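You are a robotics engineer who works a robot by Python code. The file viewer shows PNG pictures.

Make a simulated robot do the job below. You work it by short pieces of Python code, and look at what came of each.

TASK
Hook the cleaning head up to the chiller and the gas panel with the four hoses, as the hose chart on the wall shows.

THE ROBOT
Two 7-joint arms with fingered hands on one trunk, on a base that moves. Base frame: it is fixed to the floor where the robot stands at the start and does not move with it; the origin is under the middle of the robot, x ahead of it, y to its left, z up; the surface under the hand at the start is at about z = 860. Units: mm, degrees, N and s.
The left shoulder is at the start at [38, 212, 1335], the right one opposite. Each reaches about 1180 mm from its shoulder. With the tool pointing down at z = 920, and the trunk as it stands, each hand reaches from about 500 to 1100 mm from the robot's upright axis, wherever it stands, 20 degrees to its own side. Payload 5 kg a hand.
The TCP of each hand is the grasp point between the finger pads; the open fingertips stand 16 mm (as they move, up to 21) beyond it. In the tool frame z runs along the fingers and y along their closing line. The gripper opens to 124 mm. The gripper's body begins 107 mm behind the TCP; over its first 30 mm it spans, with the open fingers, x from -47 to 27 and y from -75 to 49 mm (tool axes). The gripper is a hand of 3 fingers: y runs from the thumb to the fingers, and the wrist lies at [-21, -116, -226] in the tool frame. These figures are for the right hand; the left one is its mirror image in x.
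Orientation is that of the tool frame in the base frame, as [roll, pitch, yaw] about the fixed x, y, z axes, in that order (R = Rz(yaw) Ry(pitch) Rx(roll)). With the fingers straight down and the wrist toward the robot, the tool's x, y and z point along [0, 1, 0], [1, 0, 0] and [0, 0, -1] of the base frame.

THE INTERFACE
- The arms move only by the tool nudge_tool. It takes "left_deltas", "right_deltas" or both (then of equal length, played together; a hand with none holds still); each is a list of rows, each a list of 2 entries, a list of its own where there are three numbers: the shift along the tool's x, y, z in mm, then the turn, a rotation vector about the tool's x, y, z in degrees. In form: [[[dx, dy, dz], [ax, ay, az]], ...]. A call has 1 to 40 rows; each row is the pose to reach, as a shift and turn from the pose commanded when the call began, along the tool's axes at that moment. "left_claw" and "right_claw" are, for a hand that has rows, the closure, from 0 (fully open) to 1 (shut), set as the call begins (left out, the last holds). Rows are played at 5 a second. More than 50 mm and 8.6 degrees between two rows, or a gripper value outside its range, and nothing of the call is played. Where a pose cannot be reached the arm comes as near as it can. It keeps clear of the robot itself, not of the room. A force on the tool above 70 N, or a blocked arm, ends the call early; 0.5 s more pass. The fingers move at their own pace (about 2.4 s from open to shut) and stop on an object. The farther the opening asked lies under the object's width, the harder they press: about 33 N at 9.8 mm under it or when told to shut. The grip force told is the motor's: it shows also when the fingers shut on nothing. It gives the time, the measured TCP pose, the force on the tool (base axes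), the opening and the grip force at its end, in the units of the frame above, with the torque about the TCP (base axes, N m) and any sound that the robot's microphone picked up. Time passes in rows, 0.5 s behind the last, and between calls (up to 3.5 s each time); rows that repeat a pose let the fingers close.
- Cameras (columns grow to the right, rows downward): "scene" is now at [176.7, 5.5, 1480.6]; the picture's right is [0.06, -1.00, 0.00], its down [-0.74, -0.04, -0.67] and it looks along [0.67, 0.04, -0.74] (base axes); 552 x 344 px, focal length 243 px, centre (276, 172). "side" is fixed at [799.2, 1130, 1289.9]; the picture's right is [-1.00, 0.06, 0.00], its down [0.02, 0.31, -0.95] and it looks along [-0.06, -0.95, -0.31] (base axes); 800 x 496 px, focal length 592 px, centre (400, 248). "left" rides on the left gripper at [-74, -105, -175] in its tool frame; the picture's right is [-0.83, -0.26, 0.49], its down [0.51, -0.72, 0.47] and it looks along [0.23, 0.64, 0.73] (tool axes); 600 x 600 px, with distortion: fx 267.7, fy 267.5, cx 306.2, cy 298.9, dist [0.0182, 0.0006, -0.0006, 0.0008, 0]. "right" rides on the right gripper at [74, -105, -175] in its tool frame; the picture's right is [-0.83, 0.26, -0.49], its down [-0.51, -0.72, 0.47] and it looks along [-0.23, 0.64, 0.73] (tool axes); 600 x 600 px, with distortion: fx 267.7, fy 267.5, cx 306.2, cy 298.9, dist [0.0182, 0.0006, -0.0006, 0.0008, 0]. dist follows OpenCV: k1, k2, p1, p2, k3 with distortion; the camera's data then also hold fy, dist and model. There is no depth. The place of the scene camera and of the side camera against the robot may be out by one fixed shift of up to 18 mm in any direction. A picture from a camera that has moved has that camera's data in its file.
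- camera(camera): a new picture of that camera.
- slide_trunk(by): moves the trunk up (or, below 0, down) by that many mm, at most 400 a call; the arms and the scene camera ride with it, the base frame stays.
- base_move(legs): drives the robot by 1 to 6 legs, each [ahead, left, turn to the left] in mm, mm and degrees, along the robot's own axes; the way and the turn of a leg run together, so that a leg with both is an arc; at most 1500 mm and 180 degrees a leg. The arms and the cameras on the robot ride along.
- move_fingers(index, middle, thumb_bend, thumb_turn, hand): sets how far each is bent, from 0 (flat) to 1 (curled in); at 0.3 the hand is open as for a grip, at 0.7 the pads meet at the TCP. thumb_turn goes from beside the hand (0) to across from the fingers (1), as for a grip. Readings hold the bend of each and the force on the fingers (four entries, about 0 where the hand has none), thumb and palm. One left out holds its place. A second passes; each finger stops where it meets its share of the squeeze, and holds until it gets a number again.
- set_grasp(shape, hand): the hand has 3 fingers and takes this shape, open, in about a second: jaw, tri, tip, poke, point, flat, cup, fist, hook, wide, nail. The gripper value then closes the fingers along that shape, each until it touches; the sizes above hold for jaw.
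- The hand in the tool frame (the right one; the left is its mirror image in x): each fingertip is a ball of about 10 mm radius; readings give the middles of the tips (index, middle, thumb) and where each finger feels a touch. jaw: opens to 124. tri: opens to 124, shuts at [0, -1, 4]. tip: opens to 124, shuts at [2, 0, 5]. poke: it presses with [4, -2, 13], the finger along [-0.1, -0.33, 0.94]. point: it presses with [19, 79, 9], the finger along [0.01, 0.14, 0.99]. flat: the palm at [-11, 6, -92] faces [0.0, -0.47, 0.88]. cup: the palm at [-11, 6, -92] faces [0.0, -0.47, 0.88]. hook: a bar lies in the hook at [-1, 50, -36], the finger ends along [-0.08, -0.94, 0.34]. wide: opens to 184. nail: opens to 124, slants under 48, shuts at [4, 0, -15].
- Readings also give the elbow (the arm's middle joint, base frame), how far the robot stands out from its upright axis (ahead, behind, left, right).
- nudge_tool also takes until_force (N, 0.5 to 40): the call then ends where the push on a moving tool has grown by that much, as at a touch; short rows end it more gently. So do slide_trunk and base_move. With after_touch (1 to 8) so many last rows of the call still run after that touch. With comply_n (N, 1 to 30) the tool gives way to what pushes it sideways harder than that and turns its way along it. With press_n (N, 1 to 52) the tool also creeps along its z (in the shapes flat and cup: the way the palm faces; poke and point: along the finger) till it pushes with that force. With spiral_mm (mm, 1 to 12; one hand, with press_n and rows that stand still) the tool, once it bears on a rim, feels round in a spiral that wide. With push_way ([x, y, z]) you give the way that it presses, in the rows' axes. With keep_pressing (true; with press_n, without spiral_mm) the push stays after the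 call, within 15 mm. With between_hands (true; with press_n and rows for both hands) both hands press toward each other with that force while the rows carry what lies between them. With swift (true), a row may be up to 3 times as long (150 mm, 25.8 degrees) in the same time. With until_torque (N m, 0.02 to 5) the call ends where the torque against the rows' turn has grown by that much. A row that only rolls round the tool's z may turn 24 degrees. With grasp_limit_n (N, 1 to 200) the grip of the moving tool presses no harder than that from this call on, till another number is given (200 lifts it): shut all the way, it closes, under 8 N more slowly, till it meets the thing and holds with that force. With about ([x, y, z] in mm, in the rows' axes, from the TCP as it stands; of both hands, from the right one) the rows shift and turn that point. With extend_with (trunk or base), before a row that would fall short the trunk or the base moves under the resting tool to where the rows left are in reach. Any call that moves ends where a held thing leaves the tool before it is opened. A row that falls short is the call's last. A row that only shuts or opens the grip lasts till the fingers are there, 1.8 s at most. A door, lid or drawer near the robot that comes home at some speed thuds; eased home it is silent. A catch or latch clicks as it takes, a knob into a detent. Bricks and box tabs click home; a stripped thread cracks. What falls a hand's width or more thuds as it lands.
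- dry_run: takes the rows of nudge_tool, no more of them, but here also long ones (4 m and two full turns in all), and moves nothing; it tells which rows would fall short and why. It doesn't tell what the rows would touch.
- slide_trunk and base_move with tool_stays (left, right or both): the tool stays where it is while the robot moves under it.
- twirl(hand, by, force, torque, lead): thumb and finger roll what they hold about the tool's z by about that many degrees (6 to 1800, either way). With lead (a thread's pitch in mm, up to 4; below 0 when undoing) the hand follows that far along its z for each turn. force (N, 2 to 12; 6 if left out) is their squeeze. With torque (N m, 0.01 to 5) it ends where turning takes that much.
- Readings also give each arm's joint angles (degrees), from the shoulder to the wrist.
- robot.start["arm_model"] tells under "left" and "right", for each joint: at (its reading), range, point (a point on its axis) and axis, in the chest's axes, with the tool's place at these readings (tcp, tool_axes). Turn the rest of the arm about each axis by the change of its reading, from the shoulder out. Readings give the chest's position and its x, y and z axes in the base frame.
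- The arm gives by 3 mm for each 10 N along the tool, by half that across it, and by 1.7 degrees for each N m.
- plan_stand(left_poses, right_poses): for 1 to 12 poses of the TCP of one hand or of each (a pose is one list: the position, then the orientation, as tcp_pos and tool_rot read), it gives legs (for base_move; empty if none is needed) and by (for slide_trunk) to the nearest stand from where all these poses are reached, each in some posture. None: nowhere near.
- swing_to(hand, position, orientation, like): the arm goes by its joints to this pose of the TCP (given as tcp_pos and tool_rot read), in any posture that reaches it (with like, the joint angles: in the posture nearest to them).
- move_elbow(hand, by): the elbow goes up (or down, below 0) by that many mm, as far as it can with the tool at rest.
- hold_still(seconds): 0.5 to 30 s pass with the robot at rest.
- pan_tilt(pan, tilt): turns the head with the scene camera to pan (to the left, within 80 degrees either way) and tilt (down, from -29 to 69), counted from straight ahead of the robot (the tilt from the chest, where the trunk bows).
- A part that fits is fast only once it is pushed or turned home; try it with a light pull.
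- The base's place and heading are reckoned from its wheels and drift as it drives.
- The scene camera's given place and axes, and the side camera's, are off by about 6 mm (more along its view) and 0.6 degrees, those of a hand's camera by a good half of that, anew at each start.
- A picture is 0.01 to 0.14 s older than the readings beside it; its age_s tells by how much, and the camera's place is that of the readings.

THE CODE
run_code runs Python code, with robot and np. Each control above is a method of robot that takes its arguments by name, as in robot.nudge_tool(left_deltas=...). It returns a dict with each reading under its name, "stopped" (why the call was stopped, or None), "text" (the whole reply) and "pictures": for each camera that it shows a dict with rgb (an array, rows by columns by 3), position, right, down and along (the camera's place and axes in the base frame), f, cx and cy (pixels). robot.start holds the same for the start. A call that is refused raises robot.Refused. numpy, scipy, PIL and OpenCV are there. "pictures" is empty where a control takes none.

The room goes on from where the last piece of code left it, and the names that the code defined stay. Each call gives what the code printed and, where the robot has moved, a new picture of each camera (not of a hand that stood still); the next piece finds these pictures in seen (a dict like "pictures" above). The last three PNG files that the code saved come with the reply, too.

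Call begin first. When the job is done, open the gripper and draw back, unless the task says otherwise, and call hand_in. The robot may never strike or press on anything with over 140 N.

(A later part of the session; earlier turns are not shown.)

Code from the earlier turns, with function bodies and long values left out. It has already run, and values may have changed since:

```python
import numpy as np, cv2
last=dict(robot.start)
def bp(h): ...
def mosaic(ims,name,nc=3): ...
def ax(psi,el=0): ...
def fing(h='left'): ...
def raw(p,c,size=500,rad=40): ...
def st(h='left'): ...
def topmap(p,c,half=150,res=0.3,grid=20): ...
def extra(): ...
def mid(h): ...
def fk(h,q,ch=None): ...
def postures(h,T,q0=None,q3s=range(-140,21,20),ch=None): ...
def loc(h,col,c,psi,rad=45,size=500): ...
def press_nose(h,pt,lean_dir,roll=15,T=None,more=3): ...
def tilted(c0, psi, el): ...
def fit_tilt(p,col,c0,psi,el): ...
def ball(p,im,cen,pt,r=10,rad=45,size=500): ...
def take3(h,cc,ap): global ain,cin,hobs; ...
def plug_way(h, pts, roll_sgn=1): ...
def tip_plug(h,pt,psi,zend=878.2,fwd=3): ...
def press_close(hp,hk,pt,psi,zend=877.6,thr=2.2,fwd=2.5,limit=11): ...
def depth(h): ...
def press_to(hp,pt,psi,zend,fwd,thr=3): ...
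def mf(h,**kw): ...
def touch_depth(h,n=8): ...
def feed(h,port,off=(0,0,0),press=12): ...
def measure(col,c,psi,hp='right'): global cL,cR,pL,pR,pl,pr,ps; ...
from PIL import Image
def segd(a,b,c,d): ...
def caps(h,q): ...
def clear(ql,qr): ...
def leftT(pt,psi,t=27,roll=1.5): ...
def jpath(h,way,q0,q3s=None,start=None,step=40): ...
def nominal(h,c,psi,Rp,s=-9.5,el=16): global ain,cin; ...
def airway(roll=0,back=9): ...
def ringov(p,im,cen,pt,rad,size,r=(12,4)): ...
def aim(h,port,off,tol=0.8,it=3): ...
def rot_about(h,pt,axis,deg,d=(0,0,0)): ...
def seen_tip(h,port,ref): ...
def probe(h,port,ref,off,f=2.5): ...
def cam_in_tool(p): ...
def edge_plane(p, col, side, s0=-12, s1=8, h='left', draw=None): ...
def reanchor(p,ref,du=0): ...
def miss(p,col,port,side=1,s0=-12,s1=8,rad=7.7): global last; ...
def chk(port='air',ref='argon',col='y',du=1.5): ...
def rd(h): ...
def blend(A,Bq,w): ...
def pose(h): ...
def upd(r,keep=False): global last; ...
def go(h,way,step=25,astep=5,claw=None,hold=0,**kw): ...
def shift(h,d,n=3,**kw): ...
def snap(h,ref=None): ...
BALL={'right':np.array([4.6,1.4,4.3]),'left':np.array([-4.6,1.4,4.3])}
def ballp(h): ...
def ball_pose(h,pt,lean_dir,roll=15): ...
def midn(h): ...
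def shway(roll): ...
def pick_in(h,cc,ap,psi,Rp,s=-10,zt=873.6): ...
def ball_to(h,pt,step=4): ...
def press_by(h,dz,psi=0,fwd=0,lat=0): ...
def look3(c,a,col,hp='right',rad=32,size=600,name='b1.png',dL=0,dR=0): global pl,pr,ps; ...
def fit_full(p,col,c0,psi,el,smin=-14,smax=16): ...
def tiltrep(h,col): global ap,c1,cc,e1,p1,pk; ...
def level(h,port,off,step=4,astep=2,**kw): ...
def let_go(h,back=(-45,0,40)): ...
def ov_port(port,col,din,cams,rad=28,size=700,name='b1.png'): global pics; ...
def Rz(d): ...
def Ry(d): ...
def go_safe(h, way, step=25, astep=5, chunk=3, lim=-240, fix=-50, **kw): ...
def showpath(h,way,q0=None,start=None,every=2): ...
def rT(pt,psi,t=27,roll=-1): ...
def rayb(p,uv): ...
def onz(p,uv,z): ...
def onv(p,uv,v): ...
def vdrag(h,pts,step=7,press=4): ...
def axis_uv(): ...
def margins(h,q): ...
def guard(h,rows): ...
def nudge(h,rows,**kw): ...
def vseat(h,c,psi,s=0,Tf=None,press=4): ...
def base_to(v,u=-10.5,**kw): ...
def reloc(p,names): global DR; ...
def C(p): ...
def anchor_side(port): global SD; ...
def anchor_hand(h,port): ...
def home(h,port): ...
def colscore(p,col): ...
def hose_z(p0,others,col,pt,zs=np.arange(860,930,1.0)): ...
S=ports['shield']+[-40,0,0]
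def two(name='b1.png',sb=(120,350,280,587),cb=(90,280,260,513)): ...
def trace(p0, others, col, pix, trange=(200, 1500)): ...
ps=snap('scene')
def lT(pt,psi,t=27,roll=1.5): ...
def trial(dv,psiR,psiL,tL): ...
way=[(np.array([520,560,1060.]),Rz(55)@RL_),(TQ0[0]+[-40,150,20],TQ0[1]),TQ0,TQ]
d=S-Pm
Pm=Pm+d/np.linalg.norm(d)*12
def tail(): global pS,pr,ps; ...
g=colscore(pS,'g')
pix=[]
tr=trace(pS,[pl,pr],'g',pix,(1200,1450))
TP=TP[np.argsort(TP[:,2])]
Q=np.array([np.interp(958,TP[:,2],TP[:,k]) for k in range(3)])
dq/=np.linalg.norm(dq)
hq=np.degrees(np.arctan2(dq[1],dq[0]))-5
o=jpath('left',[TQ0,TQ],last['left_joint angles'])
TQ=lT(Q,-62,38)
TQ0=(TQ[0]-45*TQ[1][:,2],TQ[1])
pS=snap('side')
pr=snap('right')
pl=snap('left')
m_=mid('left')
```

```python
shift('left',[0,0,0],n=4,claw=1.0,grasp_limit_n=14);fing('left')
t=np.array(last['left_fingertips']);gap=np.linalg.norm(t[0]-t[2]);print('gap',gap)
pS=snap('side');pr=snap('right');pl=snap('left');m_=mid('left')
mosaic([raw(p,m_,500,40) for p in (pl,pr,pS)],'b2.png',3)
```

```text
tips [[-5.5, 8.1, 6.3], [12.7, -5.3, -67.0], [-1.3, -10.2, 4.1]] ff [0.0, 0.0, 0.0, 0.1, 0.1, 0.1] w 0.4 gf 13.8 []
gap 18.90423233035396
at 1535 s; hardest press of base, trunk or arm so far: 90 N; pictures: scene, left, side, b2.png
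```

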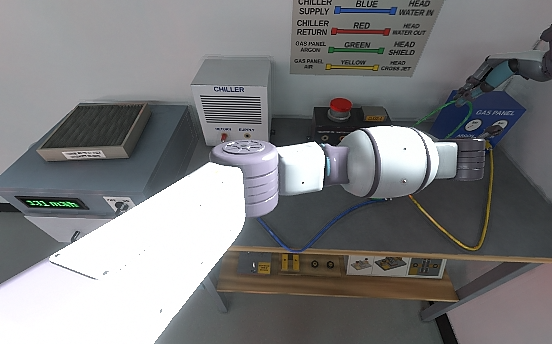

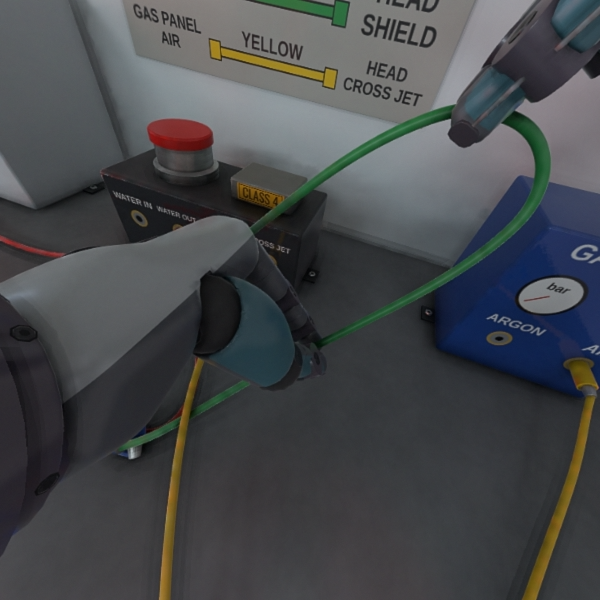

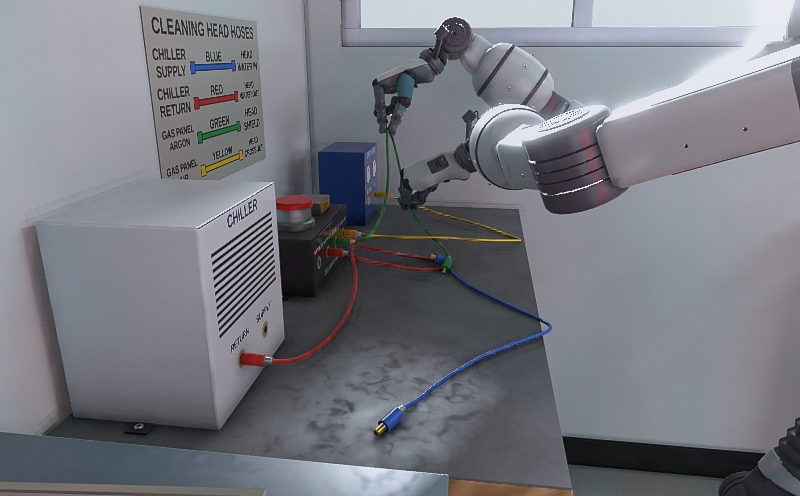

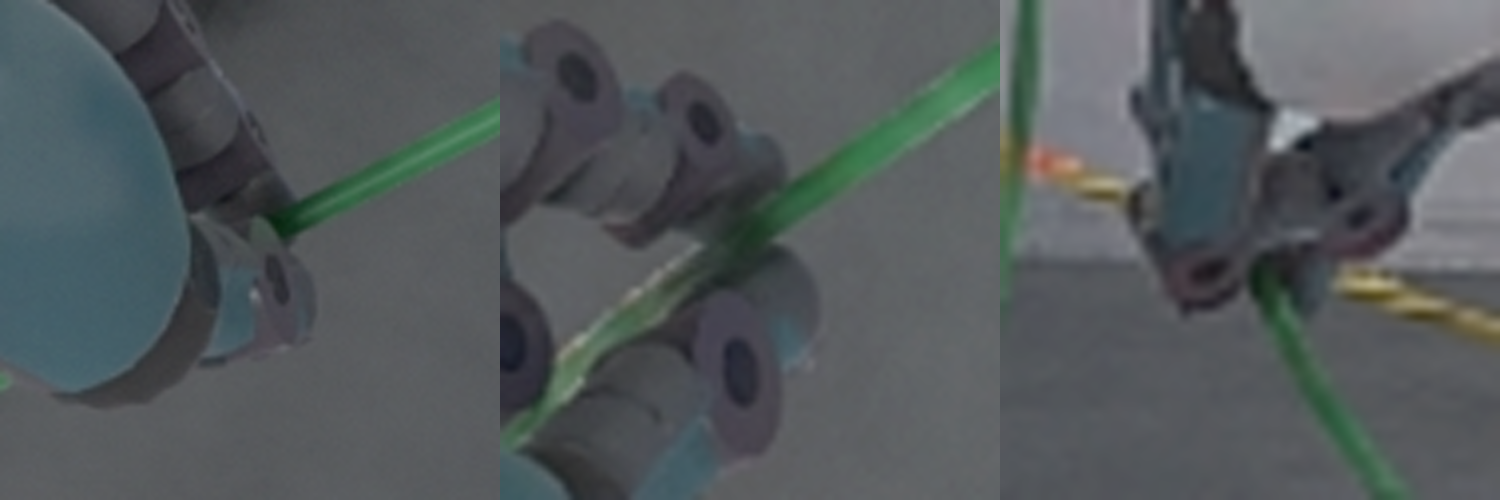

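```python
p_,R_=bp('right')
rway=[(p_-45*R_[:,2]+[0,-10,0],R_),rT([720,-200,1150],75),rT([570,-240,1060],45)]
o=showpath('right',rway,every=2);ql=last['left_joint angles'];print([round(clear(ql,x[0])) for x in o],[min(margins('right',x[0]).values()) for x in o])
lway=[lT([750,-55,1010],-62,38),lT([750,-55,1130],-62,38)]
o2=showpath('left',lway,every=2);print([round(clear(x[0],o[-1][0])) for x in o2])
```

```text
[58, 43, -3, 85, 59, -83, 21] 0.0 tcp [ 790.  -79. 1144.] elb [ 280. -139. 1098.] wr [ 653. -179. 1334.]
[57, 46, 0, 85, 60, -84, 21] 0.0 tcp [ 770. -121. 1161.] elb [ 263. -157. 1108.] wr [ 629. -215. 1351.]
[51, 50, 5, 86, 61, -84, 22] 0.0 tcp [ 736. -176. 1156.] elb [ 224. -179. 1104.] wr [ 587. -257. 1345.]
[40, 51, 14, 93, 57, -82, 29] 0.0 tcp [ 688. -211. 1135.] elb [ 169. -189. 1080.] wr [ 529. -270. 1325.]
[27, 48, 26, 104, 49, -83, 39] 0.0 tcp [ 628. -226. 1099.] elb [ 106. -174. 1034.] wr [ 460. -251. 1289.]
[17, 42, 34, 113, 39, -84, 47] 0.0 tcp [ 567. -242. 1063.] elb [  50. -144.  992.] wr [ 398. -231. 1253.]
[17, 42, 34, 113, 39, -84, 47] 0.0 tcp [ 567. -242. 1063.] elb [  50. -144.  992.] wr [ 398. -231. 1253.]
[84, 99, 107, 109, 116, 129, 122, 123, 130, 143, 152] [133, 119, 99, 80, 61, 42, 49, 57, 67, 77, 89]
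[85, -14, -87, 67, 18, -78, 134] 0.0 tcp [740. -34. 985.] elb [ 453.  462. 1171.] wr [ 559.   32. 1151.]
[90, -16, -83, 65, 22, -80, 131] 0.0 tcp [ 748.  -52. 1052.] elb [ 458.  443. 1207.] wr [ 567.   14. 1218.]
[94, -16, -79, 67, 25, -84, 128] 0.0 tcp [ 748.  -52. 1132.] elb [ 468.  443. 1246.] wr [ 567.   14. 1298.]
[94, -16, -79, 67, 25, -84, 128] 0.0 tcp [ 748.  -52. 1132.] elb [ 468.  443. 1246.] wr [ 567.   14. 1298.]
[126, 103, 93, 90, 95]
at 1535 s; hardest press of base, trunk or arm so far: 90 N; pictures: none, as the robot has not moved
```

```python
shift('right',[0,0,0],n=3,claw=0.76)
go('right',rway[:1],step=15);go_safe('right',rway[1:],step=25,chunk=3)
two('b2.png',sb=(80,310,280,587),cb=(70,260,299,552))
go('left',lway,step=8,hold=2,until_force=4);st('left');fing('left')
two(sb=(80,310,280,587),cb=(70,260,299,552))
```

```text
right uvz [ 568.5 -240.6 1064. ] F [ 0.1 -0.1  0.2] w 31.6 gf 0.0 elb [  41. -158. 1008.] j [15, 44, 33, 113, 41, -82, 50] t 1543.8
left uvz [ 748.3  -52.8 1131.1] F [-0.1  0.6  0. ] w 0.4 gf 14.6 elb [ 474.  447. 1280.] j [99, -16, -86, 67, 32, -82, 132] t 1552.2
tips [[-5.5, 8.1, 6.3], [13.1, -1.7, -71.4], [-1.3, -10.2, 4.1]] ff [0.1, 0.0, 0.1, 0.0, 0.1, 0.0] w 0.4 gf 14.6 []
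at 1553 s; hardest press of base, trunk or arm so far: 90 N; pictures: scene, right, left, side, b2.png, b1.png
```

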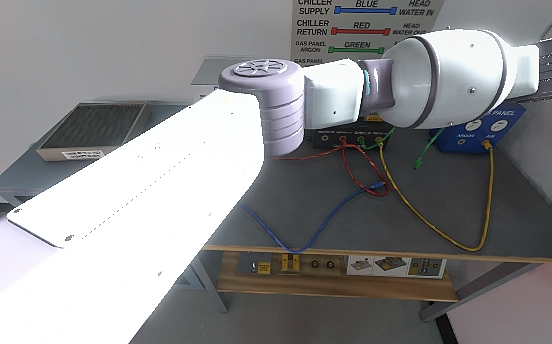

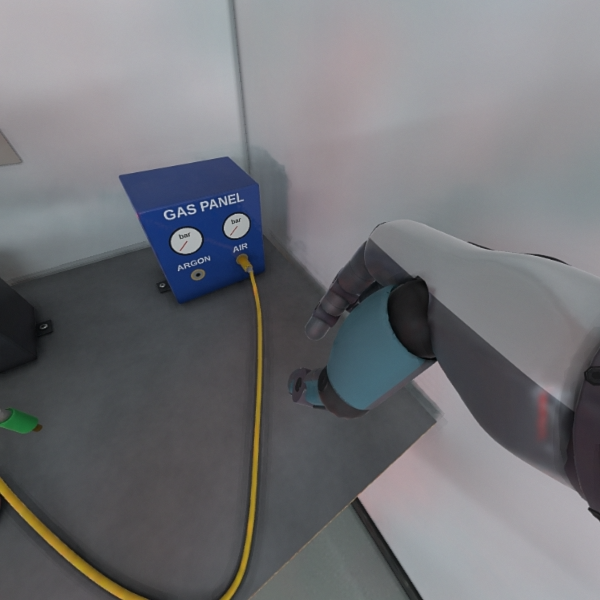

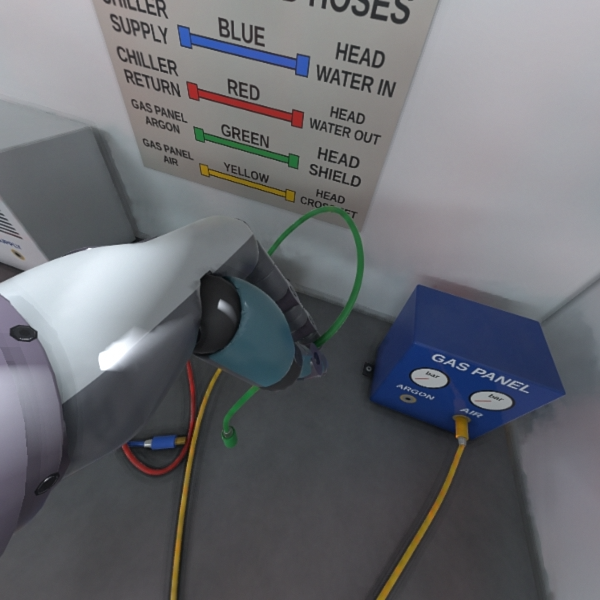

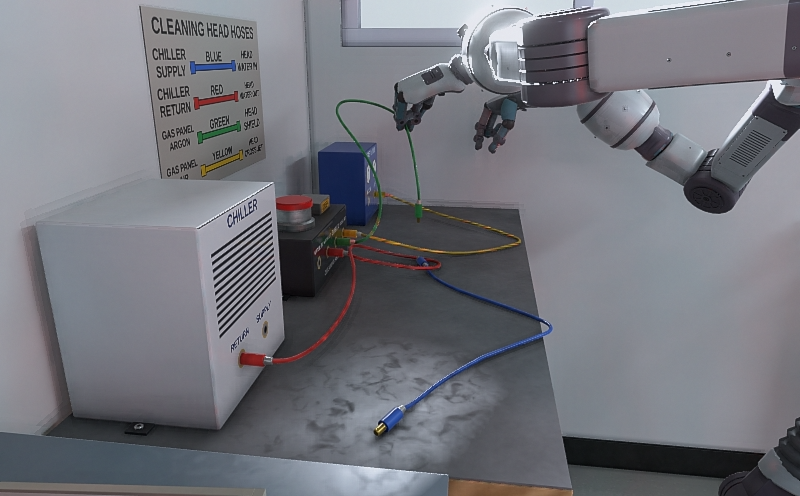

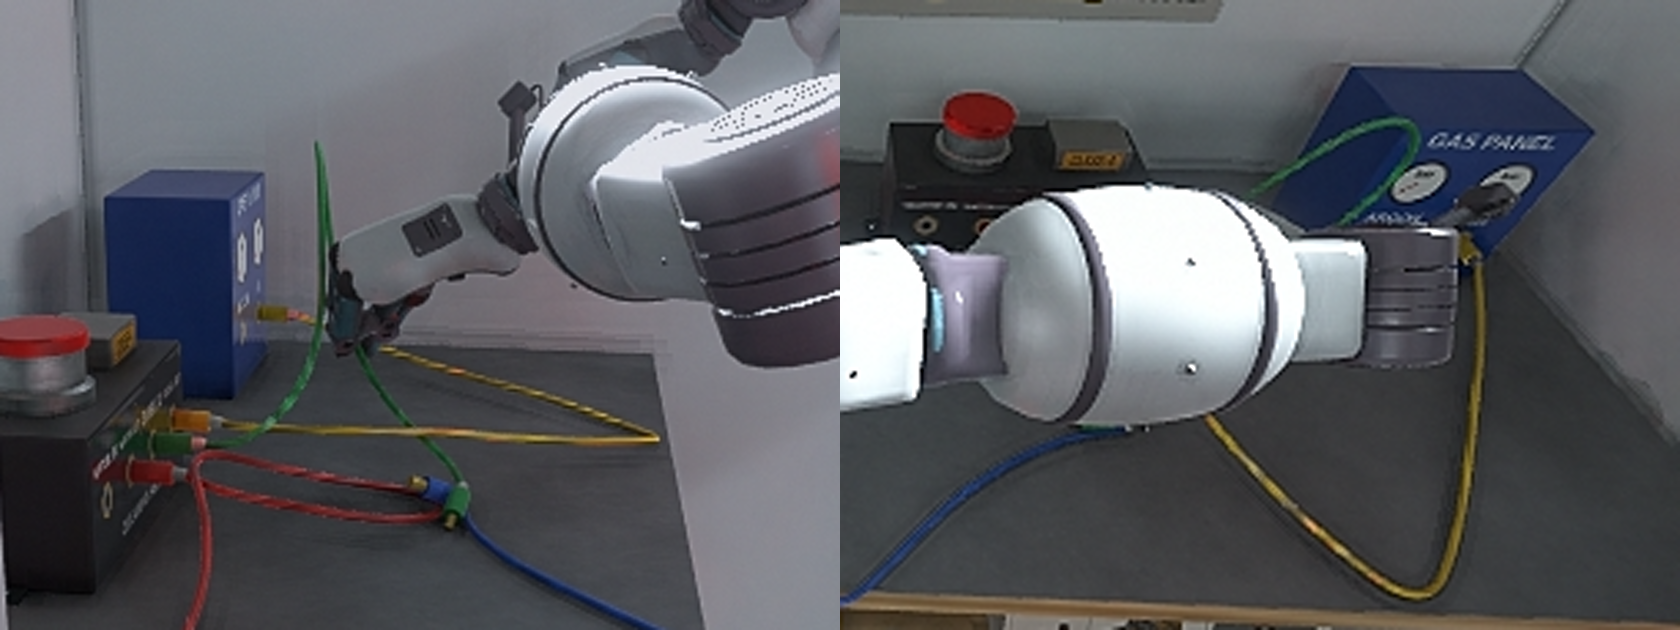

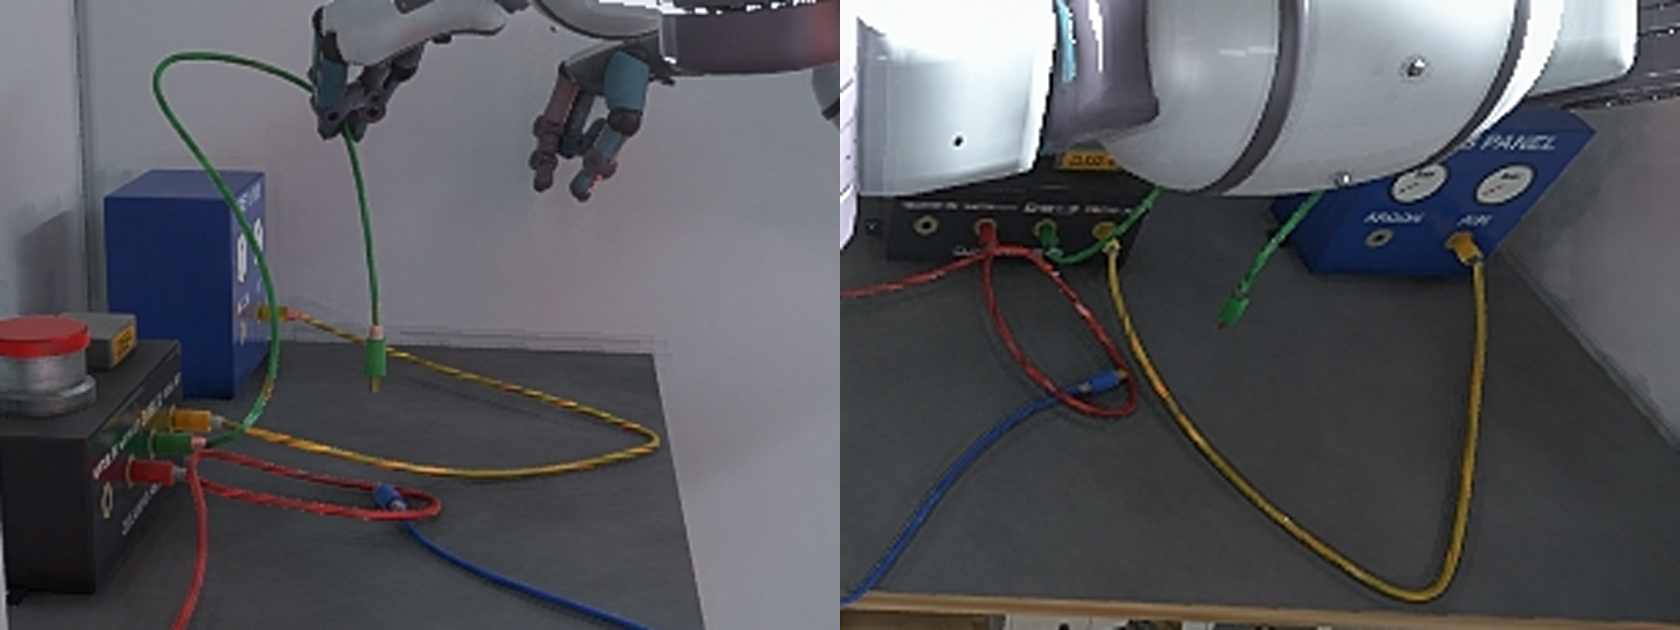

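```python
lway=[lT([700,60,1150],-90,35),lT([655,315,1130],-115,30)]
o2=showpath('left',lway,every=3);print([round(clear(x[0],last['right_joint angles'])) for x in o2[::2]],[min(margins('left',x[0]).values()) for x in o2[::2]])
go('left',lway,step=12,astep=3,hold=3);st('left');fing('left')
two(sb=(80,350,280,640),cb=(70,280,220,500))
```

```text
[100, -9, -85, 76, 34, -79, 128] 0.0 tcp [ 736.  -24. 1136.] elb [ 492.  498. 1280.] wr [ 565.   62. 1305.]
[100, 7, -84, 93, 43, -68, 110] 0.0 tcp [ 700.   63. 1152.] elb [ 506.  634. 1286.] wr [ 571.  198. 1326.]
[100, 22, -84, 104, 50, -60, 97] 0.0 tcp [ 681.  172. 1144.] elb [ 486.  754. 1286.] wr [ 578.  322. 1321.]
[100, 36, -84, 111, 63, -52, 77] 0.0 tcp [ 662.  281. 1135.] elb [ 440.  859. 1293.] wr [ 587.  442. 1318.]
[100, 40, -84, 112, 68, -50, 69] 0.0 tcp [ 656.  318. 1133.] elb [ 421.  889. 1295.] wr [ 590.  480. 1317.]
[137, 200, 267, 283, 283, 283] [310, 313, 315, 316, 320, 327]
left uvz [ 655.9  317.2 1131.7] F [ 0.4 -0.5 -0.1] w 0.4 gf 13.8 elb [ 420.  892. 1307.] j [102, 40, -87, 112, 68, -48, 70] t 1563.3
tips [[-5.5, 8.1, 6.3], [13.1, -1.7, -71.4], [-1.3, -10.2, 4.1]] ff [0.0, 0.0, 0.0, 0.0, 0.0, 0.0] w 0.4 gf 13.8 []
at 1564 s; hardest press of base, trunk or arm so far: 90 N; pictures: scene, left, side, b1.png
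```

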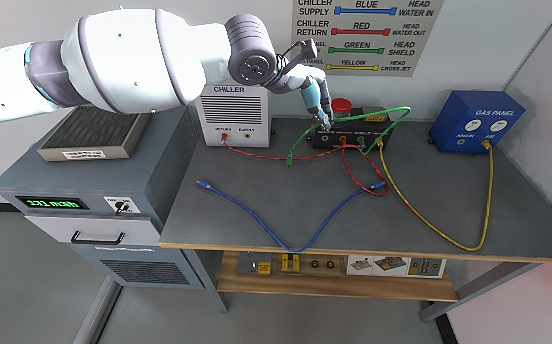

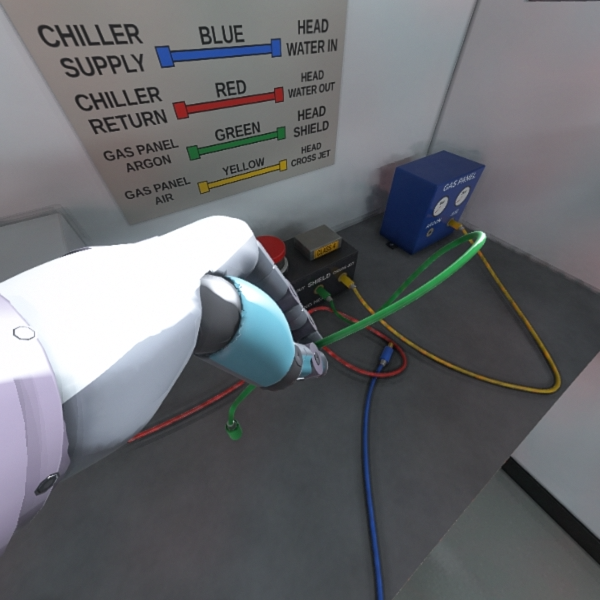

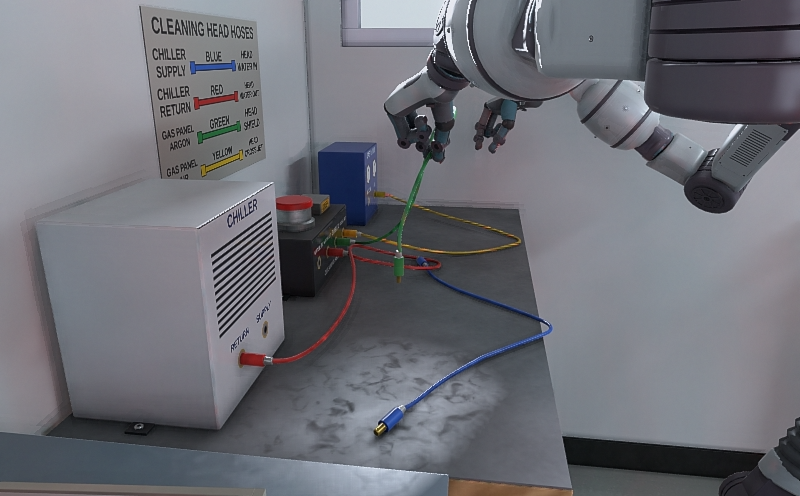

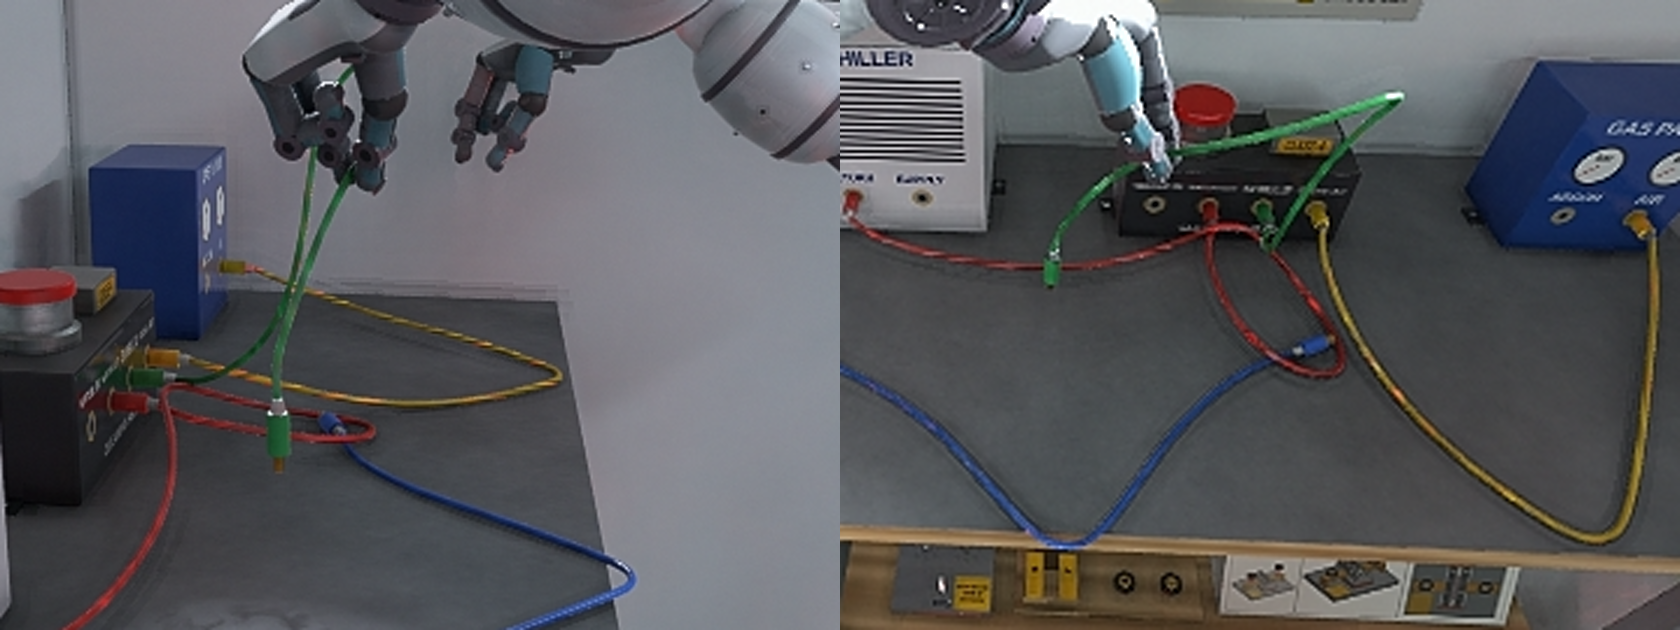

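```python
lway=[lT([645,300,1030],-115,30),lT([615,235,985],-115,30),lT([590,185,935],-115,28),lT([578,160,895],-115,27)]
o2=showpath('left',lway,every=3);print([round(clear(x[0],last['right_joint angles'])) for x in o2[::2]],[min(margins('left',x[0]).values()) for x in o2[::2]])
go('left',lway[:3],step=9,astep=3,hold=2);st('left');fing('left')
two(sb=(120,390,280,640),cb=(90,300,240,520))
```

```text
[100, 39, -88, 111, 65, -47, 71] 0.0 tcp [ 653.  312. 1099.] elb [ 421.  886. 1290.] wr [ 587.  475. 1283.]
[93, 36, -90, 111, 53, -45, 77] 0.0 tcp [ 636.  281. 1018.] elb [ 428.  861. 1239.] wr [ 570.  444. 1202.]
[87, 28, -91, 109, 42, -48, 85] 0.0 tcp [604. 213. 963.] elb [ 444.  804. 1190.] wr [ 537.  372. 1149.]
[82, 21, -93, 105, 33, -50, 89] 0.0 tcp [579. 163. 898.] elb [ 446.  751. 1143.] wr [ 509.  316. 1088.]
[82, 21, -93, 105, 33, -50, 89] 0.0 tcp [579. 163. 898.] elb [ 446.  751. 1143.] wr [ 509.  316. 1088.]
[283, 283, 283, 283, 283] [314, 253, 223, 186, 145]
left uvz [591.2 189.3 937.3] F [ 0.3  0.5 -0.7] w 0.4 gf 13.6 elb [ 446.  782. 1175.] j [86, 25, -92, 108, 37, -50, 88] t 1572.3
tips [[-5.5, 8.1, 6.3], [13.1, -1.7, -71.4], [-1.3, -10.2, 4.1]] ff [0.0, 0.1, 0.0, 0.1, 0.0, 0.1] w 0.4 gf 13.6 []
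at 1572 s; hardest press of base, trunk or arm so far: 90 N; pictures: scene, left, side, b1.png
```

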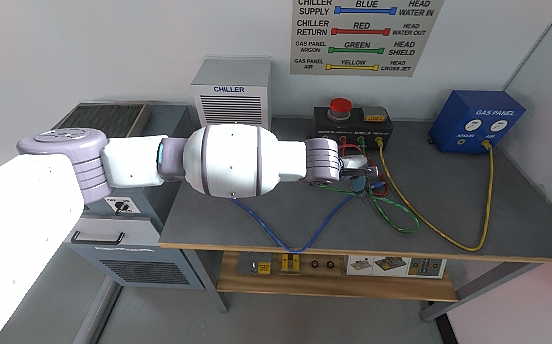

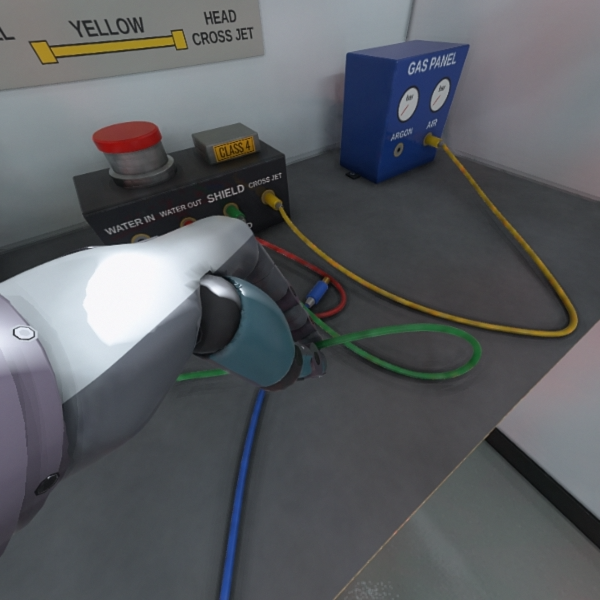

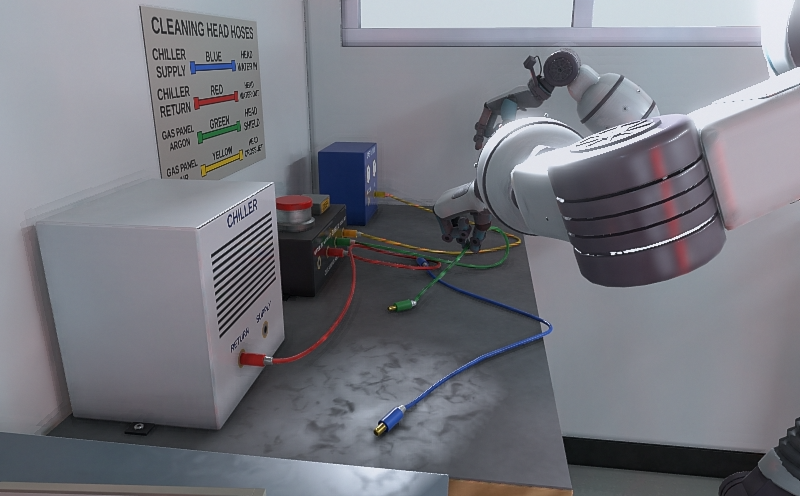

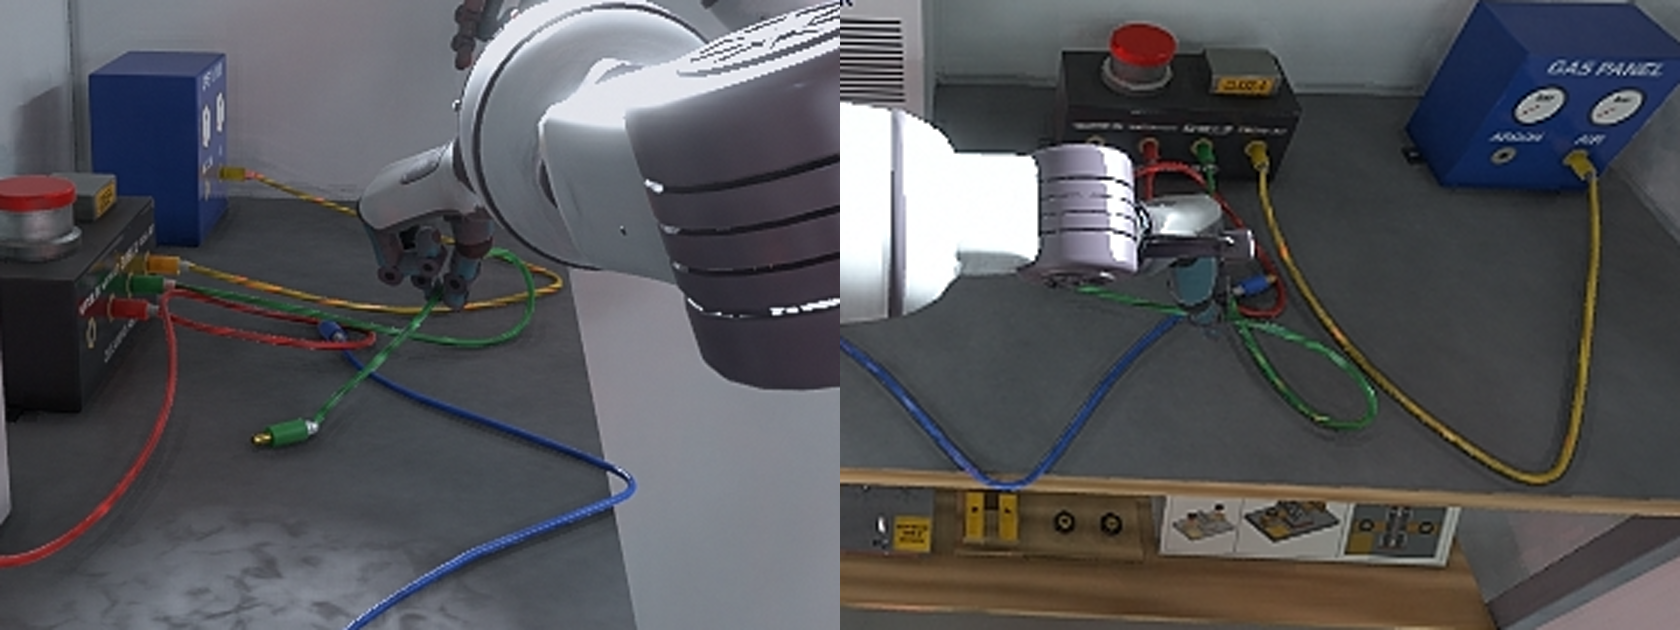

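```python
go('left',[lT([590,180,892],-115,27)],step=8,hold=1)
shift('left',[0,0,0],n=3,claw=0.78)
p_,R_=bp('left');go('left',[(p_-35*R_[:,2],R_),(p_+[40,200,150],R_)],step=20);st('left')
upd(robot.set_grasp(shape='poke',hand='left'));shift('left',[0,0,0],n=2,claw=1.0);print(last['left_fingertips'],last['left_bend'])
pS=snap('side');pl=snap('left');ps=snap('scene')
print(onz(pS,(402,306),868),onz(pS,(390,309),868))
Image.fromarray(topmap(ps,np.array([650,150,866.]),half=330,res=0.6,grid=50)).save('b1.png')
```

```text
left uvz [ 631.3  383.4 1044. ] F [-0.3 -0.5 -0.7] w 29.1 gf 0.1 elb [ 377.  937. 1278.] j [98, 47, -92, 116, 60, -44, 70] t 1579.2
[[-2.4, 11.8, 7.1], [12.5, -3.8, -57.3], [-51.1, 45.5, -37.0]] [0.63, 0.93, 0.0, 0.1]
[700.7 341.2 868. ] [719.1 356.5 868. ]
at 1582 s; hardest press of base, trunk or arm so far: 90 N; pictures: scene, left, side, b1.png
```

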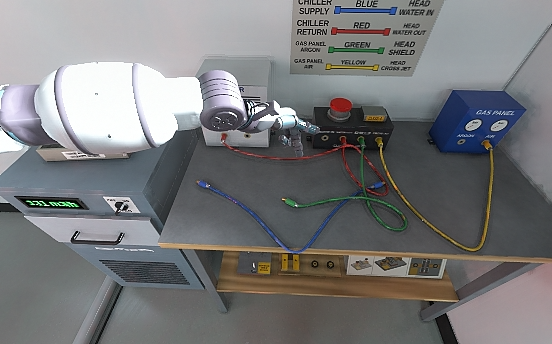

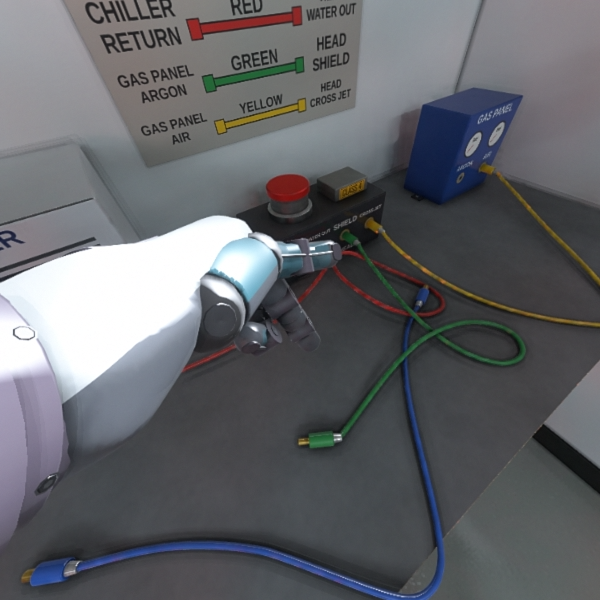

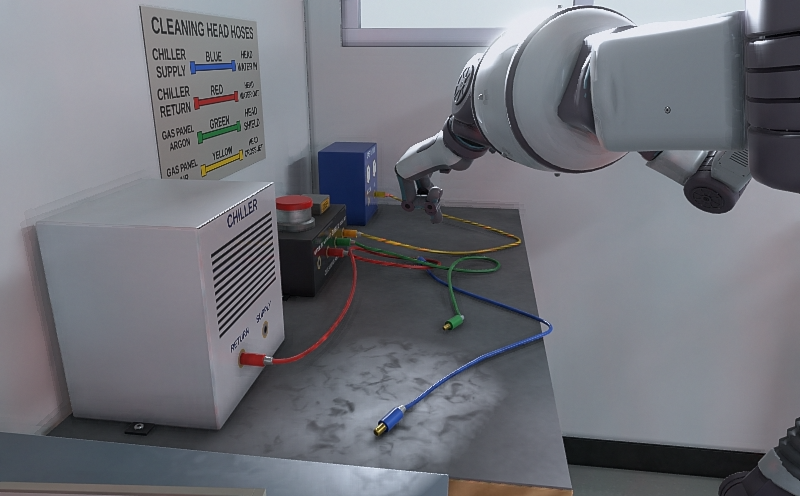

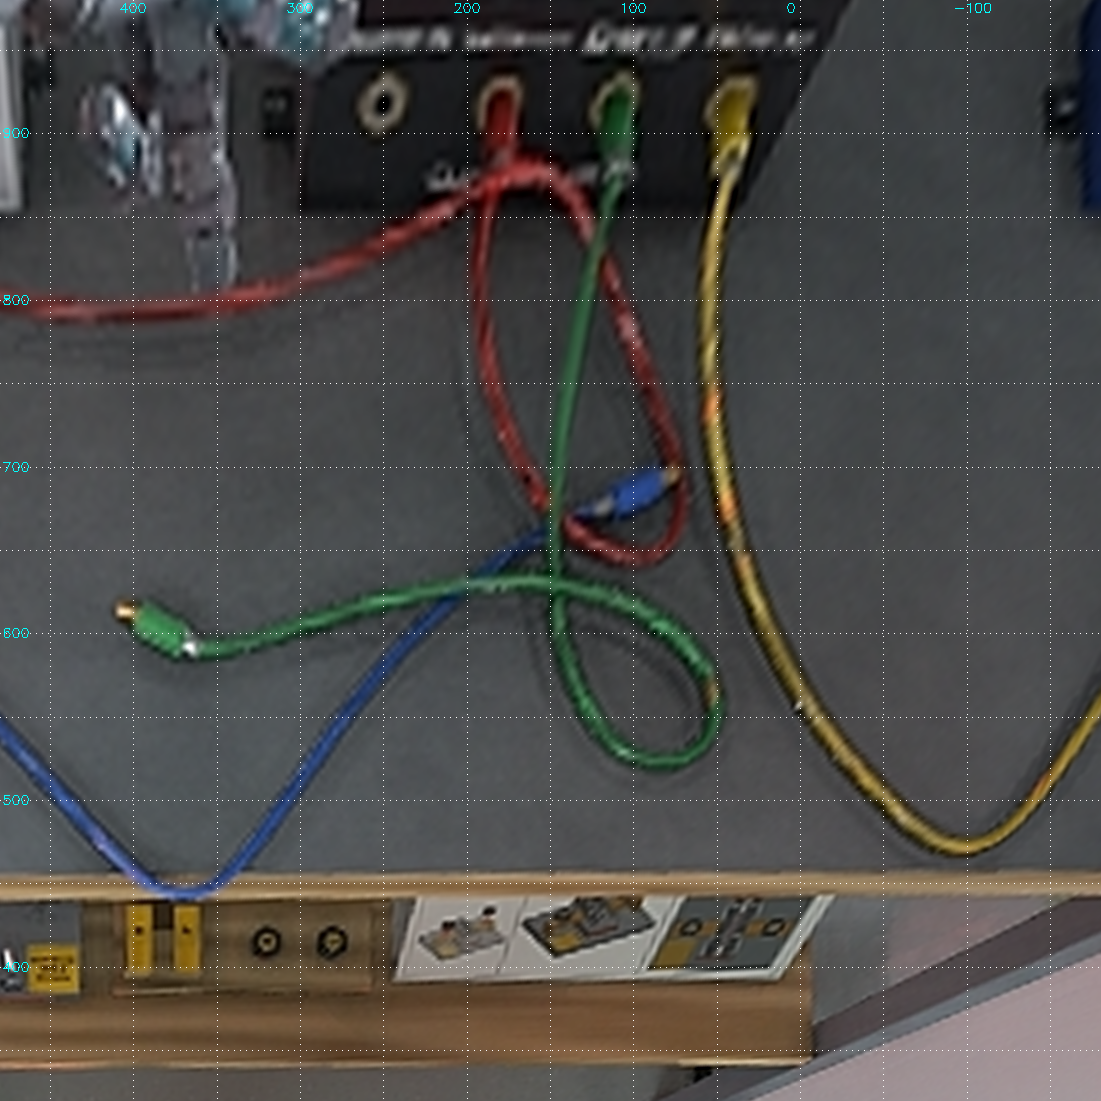

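```python
upd(robot.set_grasp(shape='poke',hand='left'));upd(robot.hold_still(seconds=1.5));print(last['left_fingertips'],last['left_bend'],last['left_shape'],BALL)
c=np.array([603,383,868.]);psi=57
Tp=ball_pose('left',c+36*ax(psi)+[0,0,37],72,15)
o=showpath('left',[(Tp[0]+[0,90,90],Tp[1])],every=3)
rway=[rT([600,0,1020],55),rT([*(c-25*ax(psi)+20*ax(psi-90))[:2],925],psi)]
o2=showpath('right',rway,every=3);print([min(margins('right',x[0]).values()) for x in o2[::2]],clear(o[-1][0],o2[-1][0]))
```

```text
[[-3.3, 10.0, 6.6], [12.5, -3.8, -57.3], [-51.1, 45.5, -37.0]] [0.64, 0.93, 0.0, 0.1] poke {'right': array([4.6, 1.4, 4.3]), 'left': array([-4.6,  1.4,  4.3])}
[98, 49, -94, 115, 66, -39, 58] 0.0 tcp [ 631.  393. 1040.] elb [ 371.  946. 1283.] wr [ 570.  554. 1227.]
[95, 51, -91, 110, 94, -33, 10] 0.0 tcp [ 630.  423. 1029.] elb [ 353.  961. 1269.] wr [ 604.  601. 1209.]
[88, 51, -82, 103, 114, -44, -32] 0.0 tcp [ 629.  454. 1017.] elb [ 345.  960. 1232.] wr [ 643.  635. 1196.]
[84, 49, -77, 96, 123, -59, -60] 0.0 tcp [ 628.  484. 1006.] elb [ 350.  949. 1213.] wr [ 680.  654. 1189.]
[84, 47, -75, 92, 124, -69, -75] 0.0 tcp [628. 504. 999.] elb [ 358.  940. 1208.] wr [ 701.  659. 1187.]
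[15, 43, 31, 116, 40, -83, 51] 0.0 tcp [ 573. -207. 1058.] elb [  40. -152.  998.] wr [ 403. -200. 1247.]
[16, 40, 22, 123, 35, -85, 56] 0.0 tcp [ 585. -104. 1041.] elb [  52. -130.  977.] wr [ 416. -111. 1230.]
[20, 37, 11, 127, 29, -86, 60] 0.0 tcp [ 598.   -2. 1023.] elb [  77. -102.  957.] wr [ 429.  -21. 1213.]
[22, 31, -1, 131, 17, -89, 66] 0.0 tcp [600. 103. 994.] elb [ 97. -53. 926.] wr [ 431.   83. 1184.]
[25, 23, -14, 131, 5, -91, 70] 0.0 tcp [602. 208. 966.] elb [118.   9. 899.] wr [ 433.  186. 1156.]
[27, 15, -25, 128, -7, -92, 73] 0.0 tcp [603. 314. 937.] elb [135.  77. 880.] wr [ 435.  290. 1127.]
[27, 13, -29, 126, -10, -92, 75] 0.0 tcp [604. 349. 928.] elb [140. 100. 876.] wr [ 436.  324. 1118.]
[113, 165, 183, 197, 178, 158, 140, 123, 107] 88.73178882461409
at 1584 s; hardest press of base, trunk or arm so far: 90 N; pictures: scene, side
```

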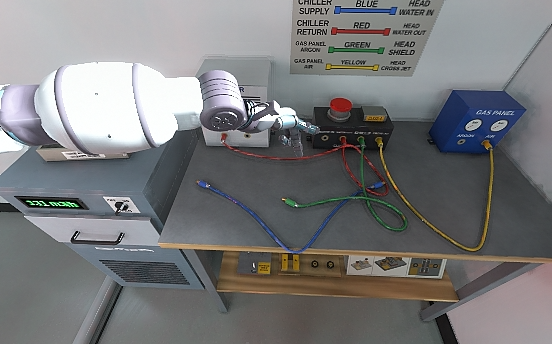

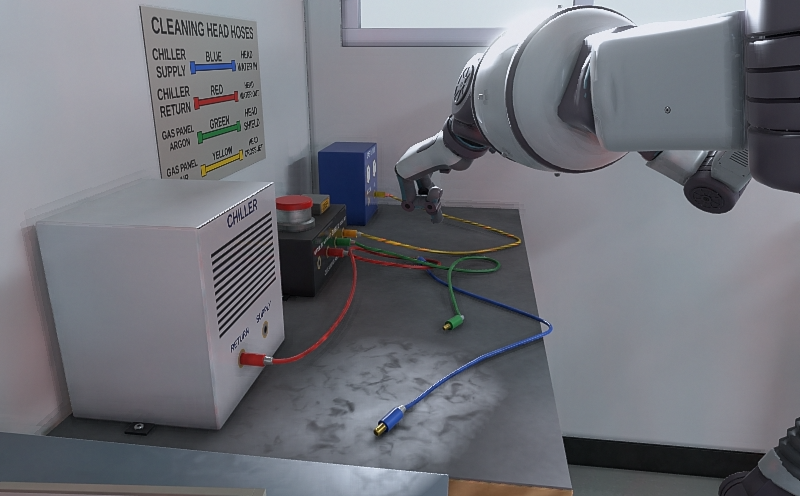

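```python
r=upd(robot.set_grasp(shape='jaw',hand='left'));print(last['left_fingertips'],last['left_bend'],r['stopped'])
r=upd(robot.set_grasp(shape='poke',hand='left'));print(last['left_fingertips'],last['left_bend'],r['stopped'],last['clock'])
upd(robot.hold_still(seconds=2));print(last['left_fingertips'],last['left_bend'],last['left_gripper_force'],extra())
```

```text
[[-6.3, 60.9, 6.9], [15.0, 64.1, 4.4], [-55.5, 47.5, -42.3]] [0.35, 0.35, 0.0, 0.0] None
[[-2.9, 7.8, 5.9], [13.2, -3.3, -54.1], [-12.2, 0.0, -47.7]] [0.67, 0.91, 1.0, 0.95] None 1586.9
[[-5.4, 0.8, 3.7], [13.3, -5.2, -57.1], [-8.8, -3.5, -49.4]] [0.71, 0.93, 1.0, 1.0] 0.0 ['hardest press of base, trunk or arm so far: 90 N']
at 1589 s; hardest press of base, trunk or arm so far: 90 N; pictures: scene, side
```

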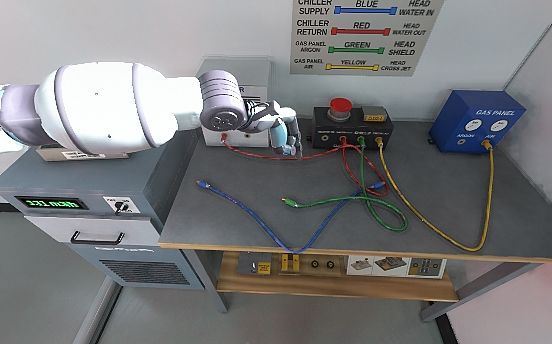

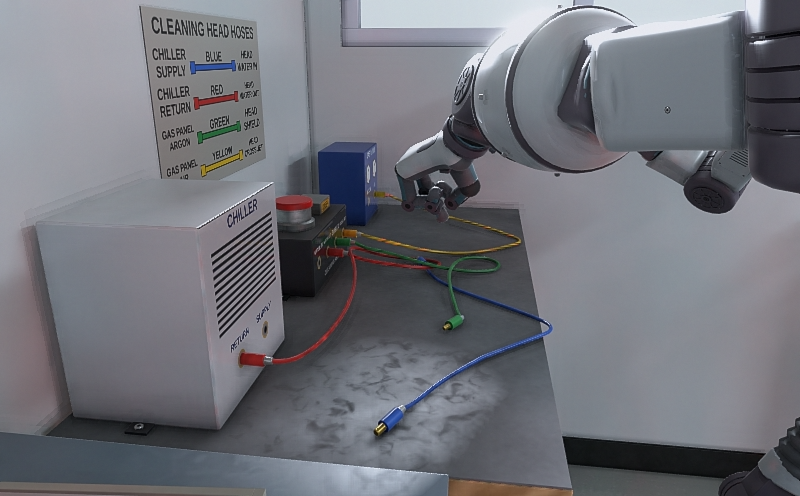

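```python
go('left',[(Tp[0]+[0,90,90],Tp[1])],step=25,astep=5);st('left')
go_safe('right',rway,step=35,chunk=4,claw=0.84)
c,psi,im=loc('right','g',c,psi);print(c,psi)
Tp=ball_pose('left',c+36*ax(psi)+[0,0,37],max(psi,70),15)
go('left',[Tp],step=20,hold=2);st('left')
measure('g',c,psi,'left')
```

```text
left uvz [629.4 503.6 999.5] F [-0.5  0.4 -0.4] w 0.0 gf 0.1 elb [ 360.  938. 1221.] j [86, 48, -79, 92, 126, -68, -76] t 1593.0
right uvz [602.9 349.  928.6] F [ 0.3 -0.4 -0.7] w 19.1 gf 0.1 elb [142.  97. 880.] j [27, 14, -29, 126, -10, -92, 75] t 1599.2
right sees [607.6 388.7 868. ] 60.7 0.085
[607.6 388.7 868. ] 60.65951399599793
left uvz [629.1 421.1 908.9] F [-0.   0.2 -0.3] w 0.0 gf 0.0 elb [ 395.  877. 1175.] j [82, 38, -82, 86, 122, -62, -78] t 1601.2
right sees [607.8 388.4 868. ] 61.0 0.084
left sees [607.4 390.3 868. ] 61.2 0.185
ball [623.8 422.1 905.9]
at 1601 s; hardest press of base, trunk or arm so far: 90 N; pictures: scene, right, left, side, b1.png
```

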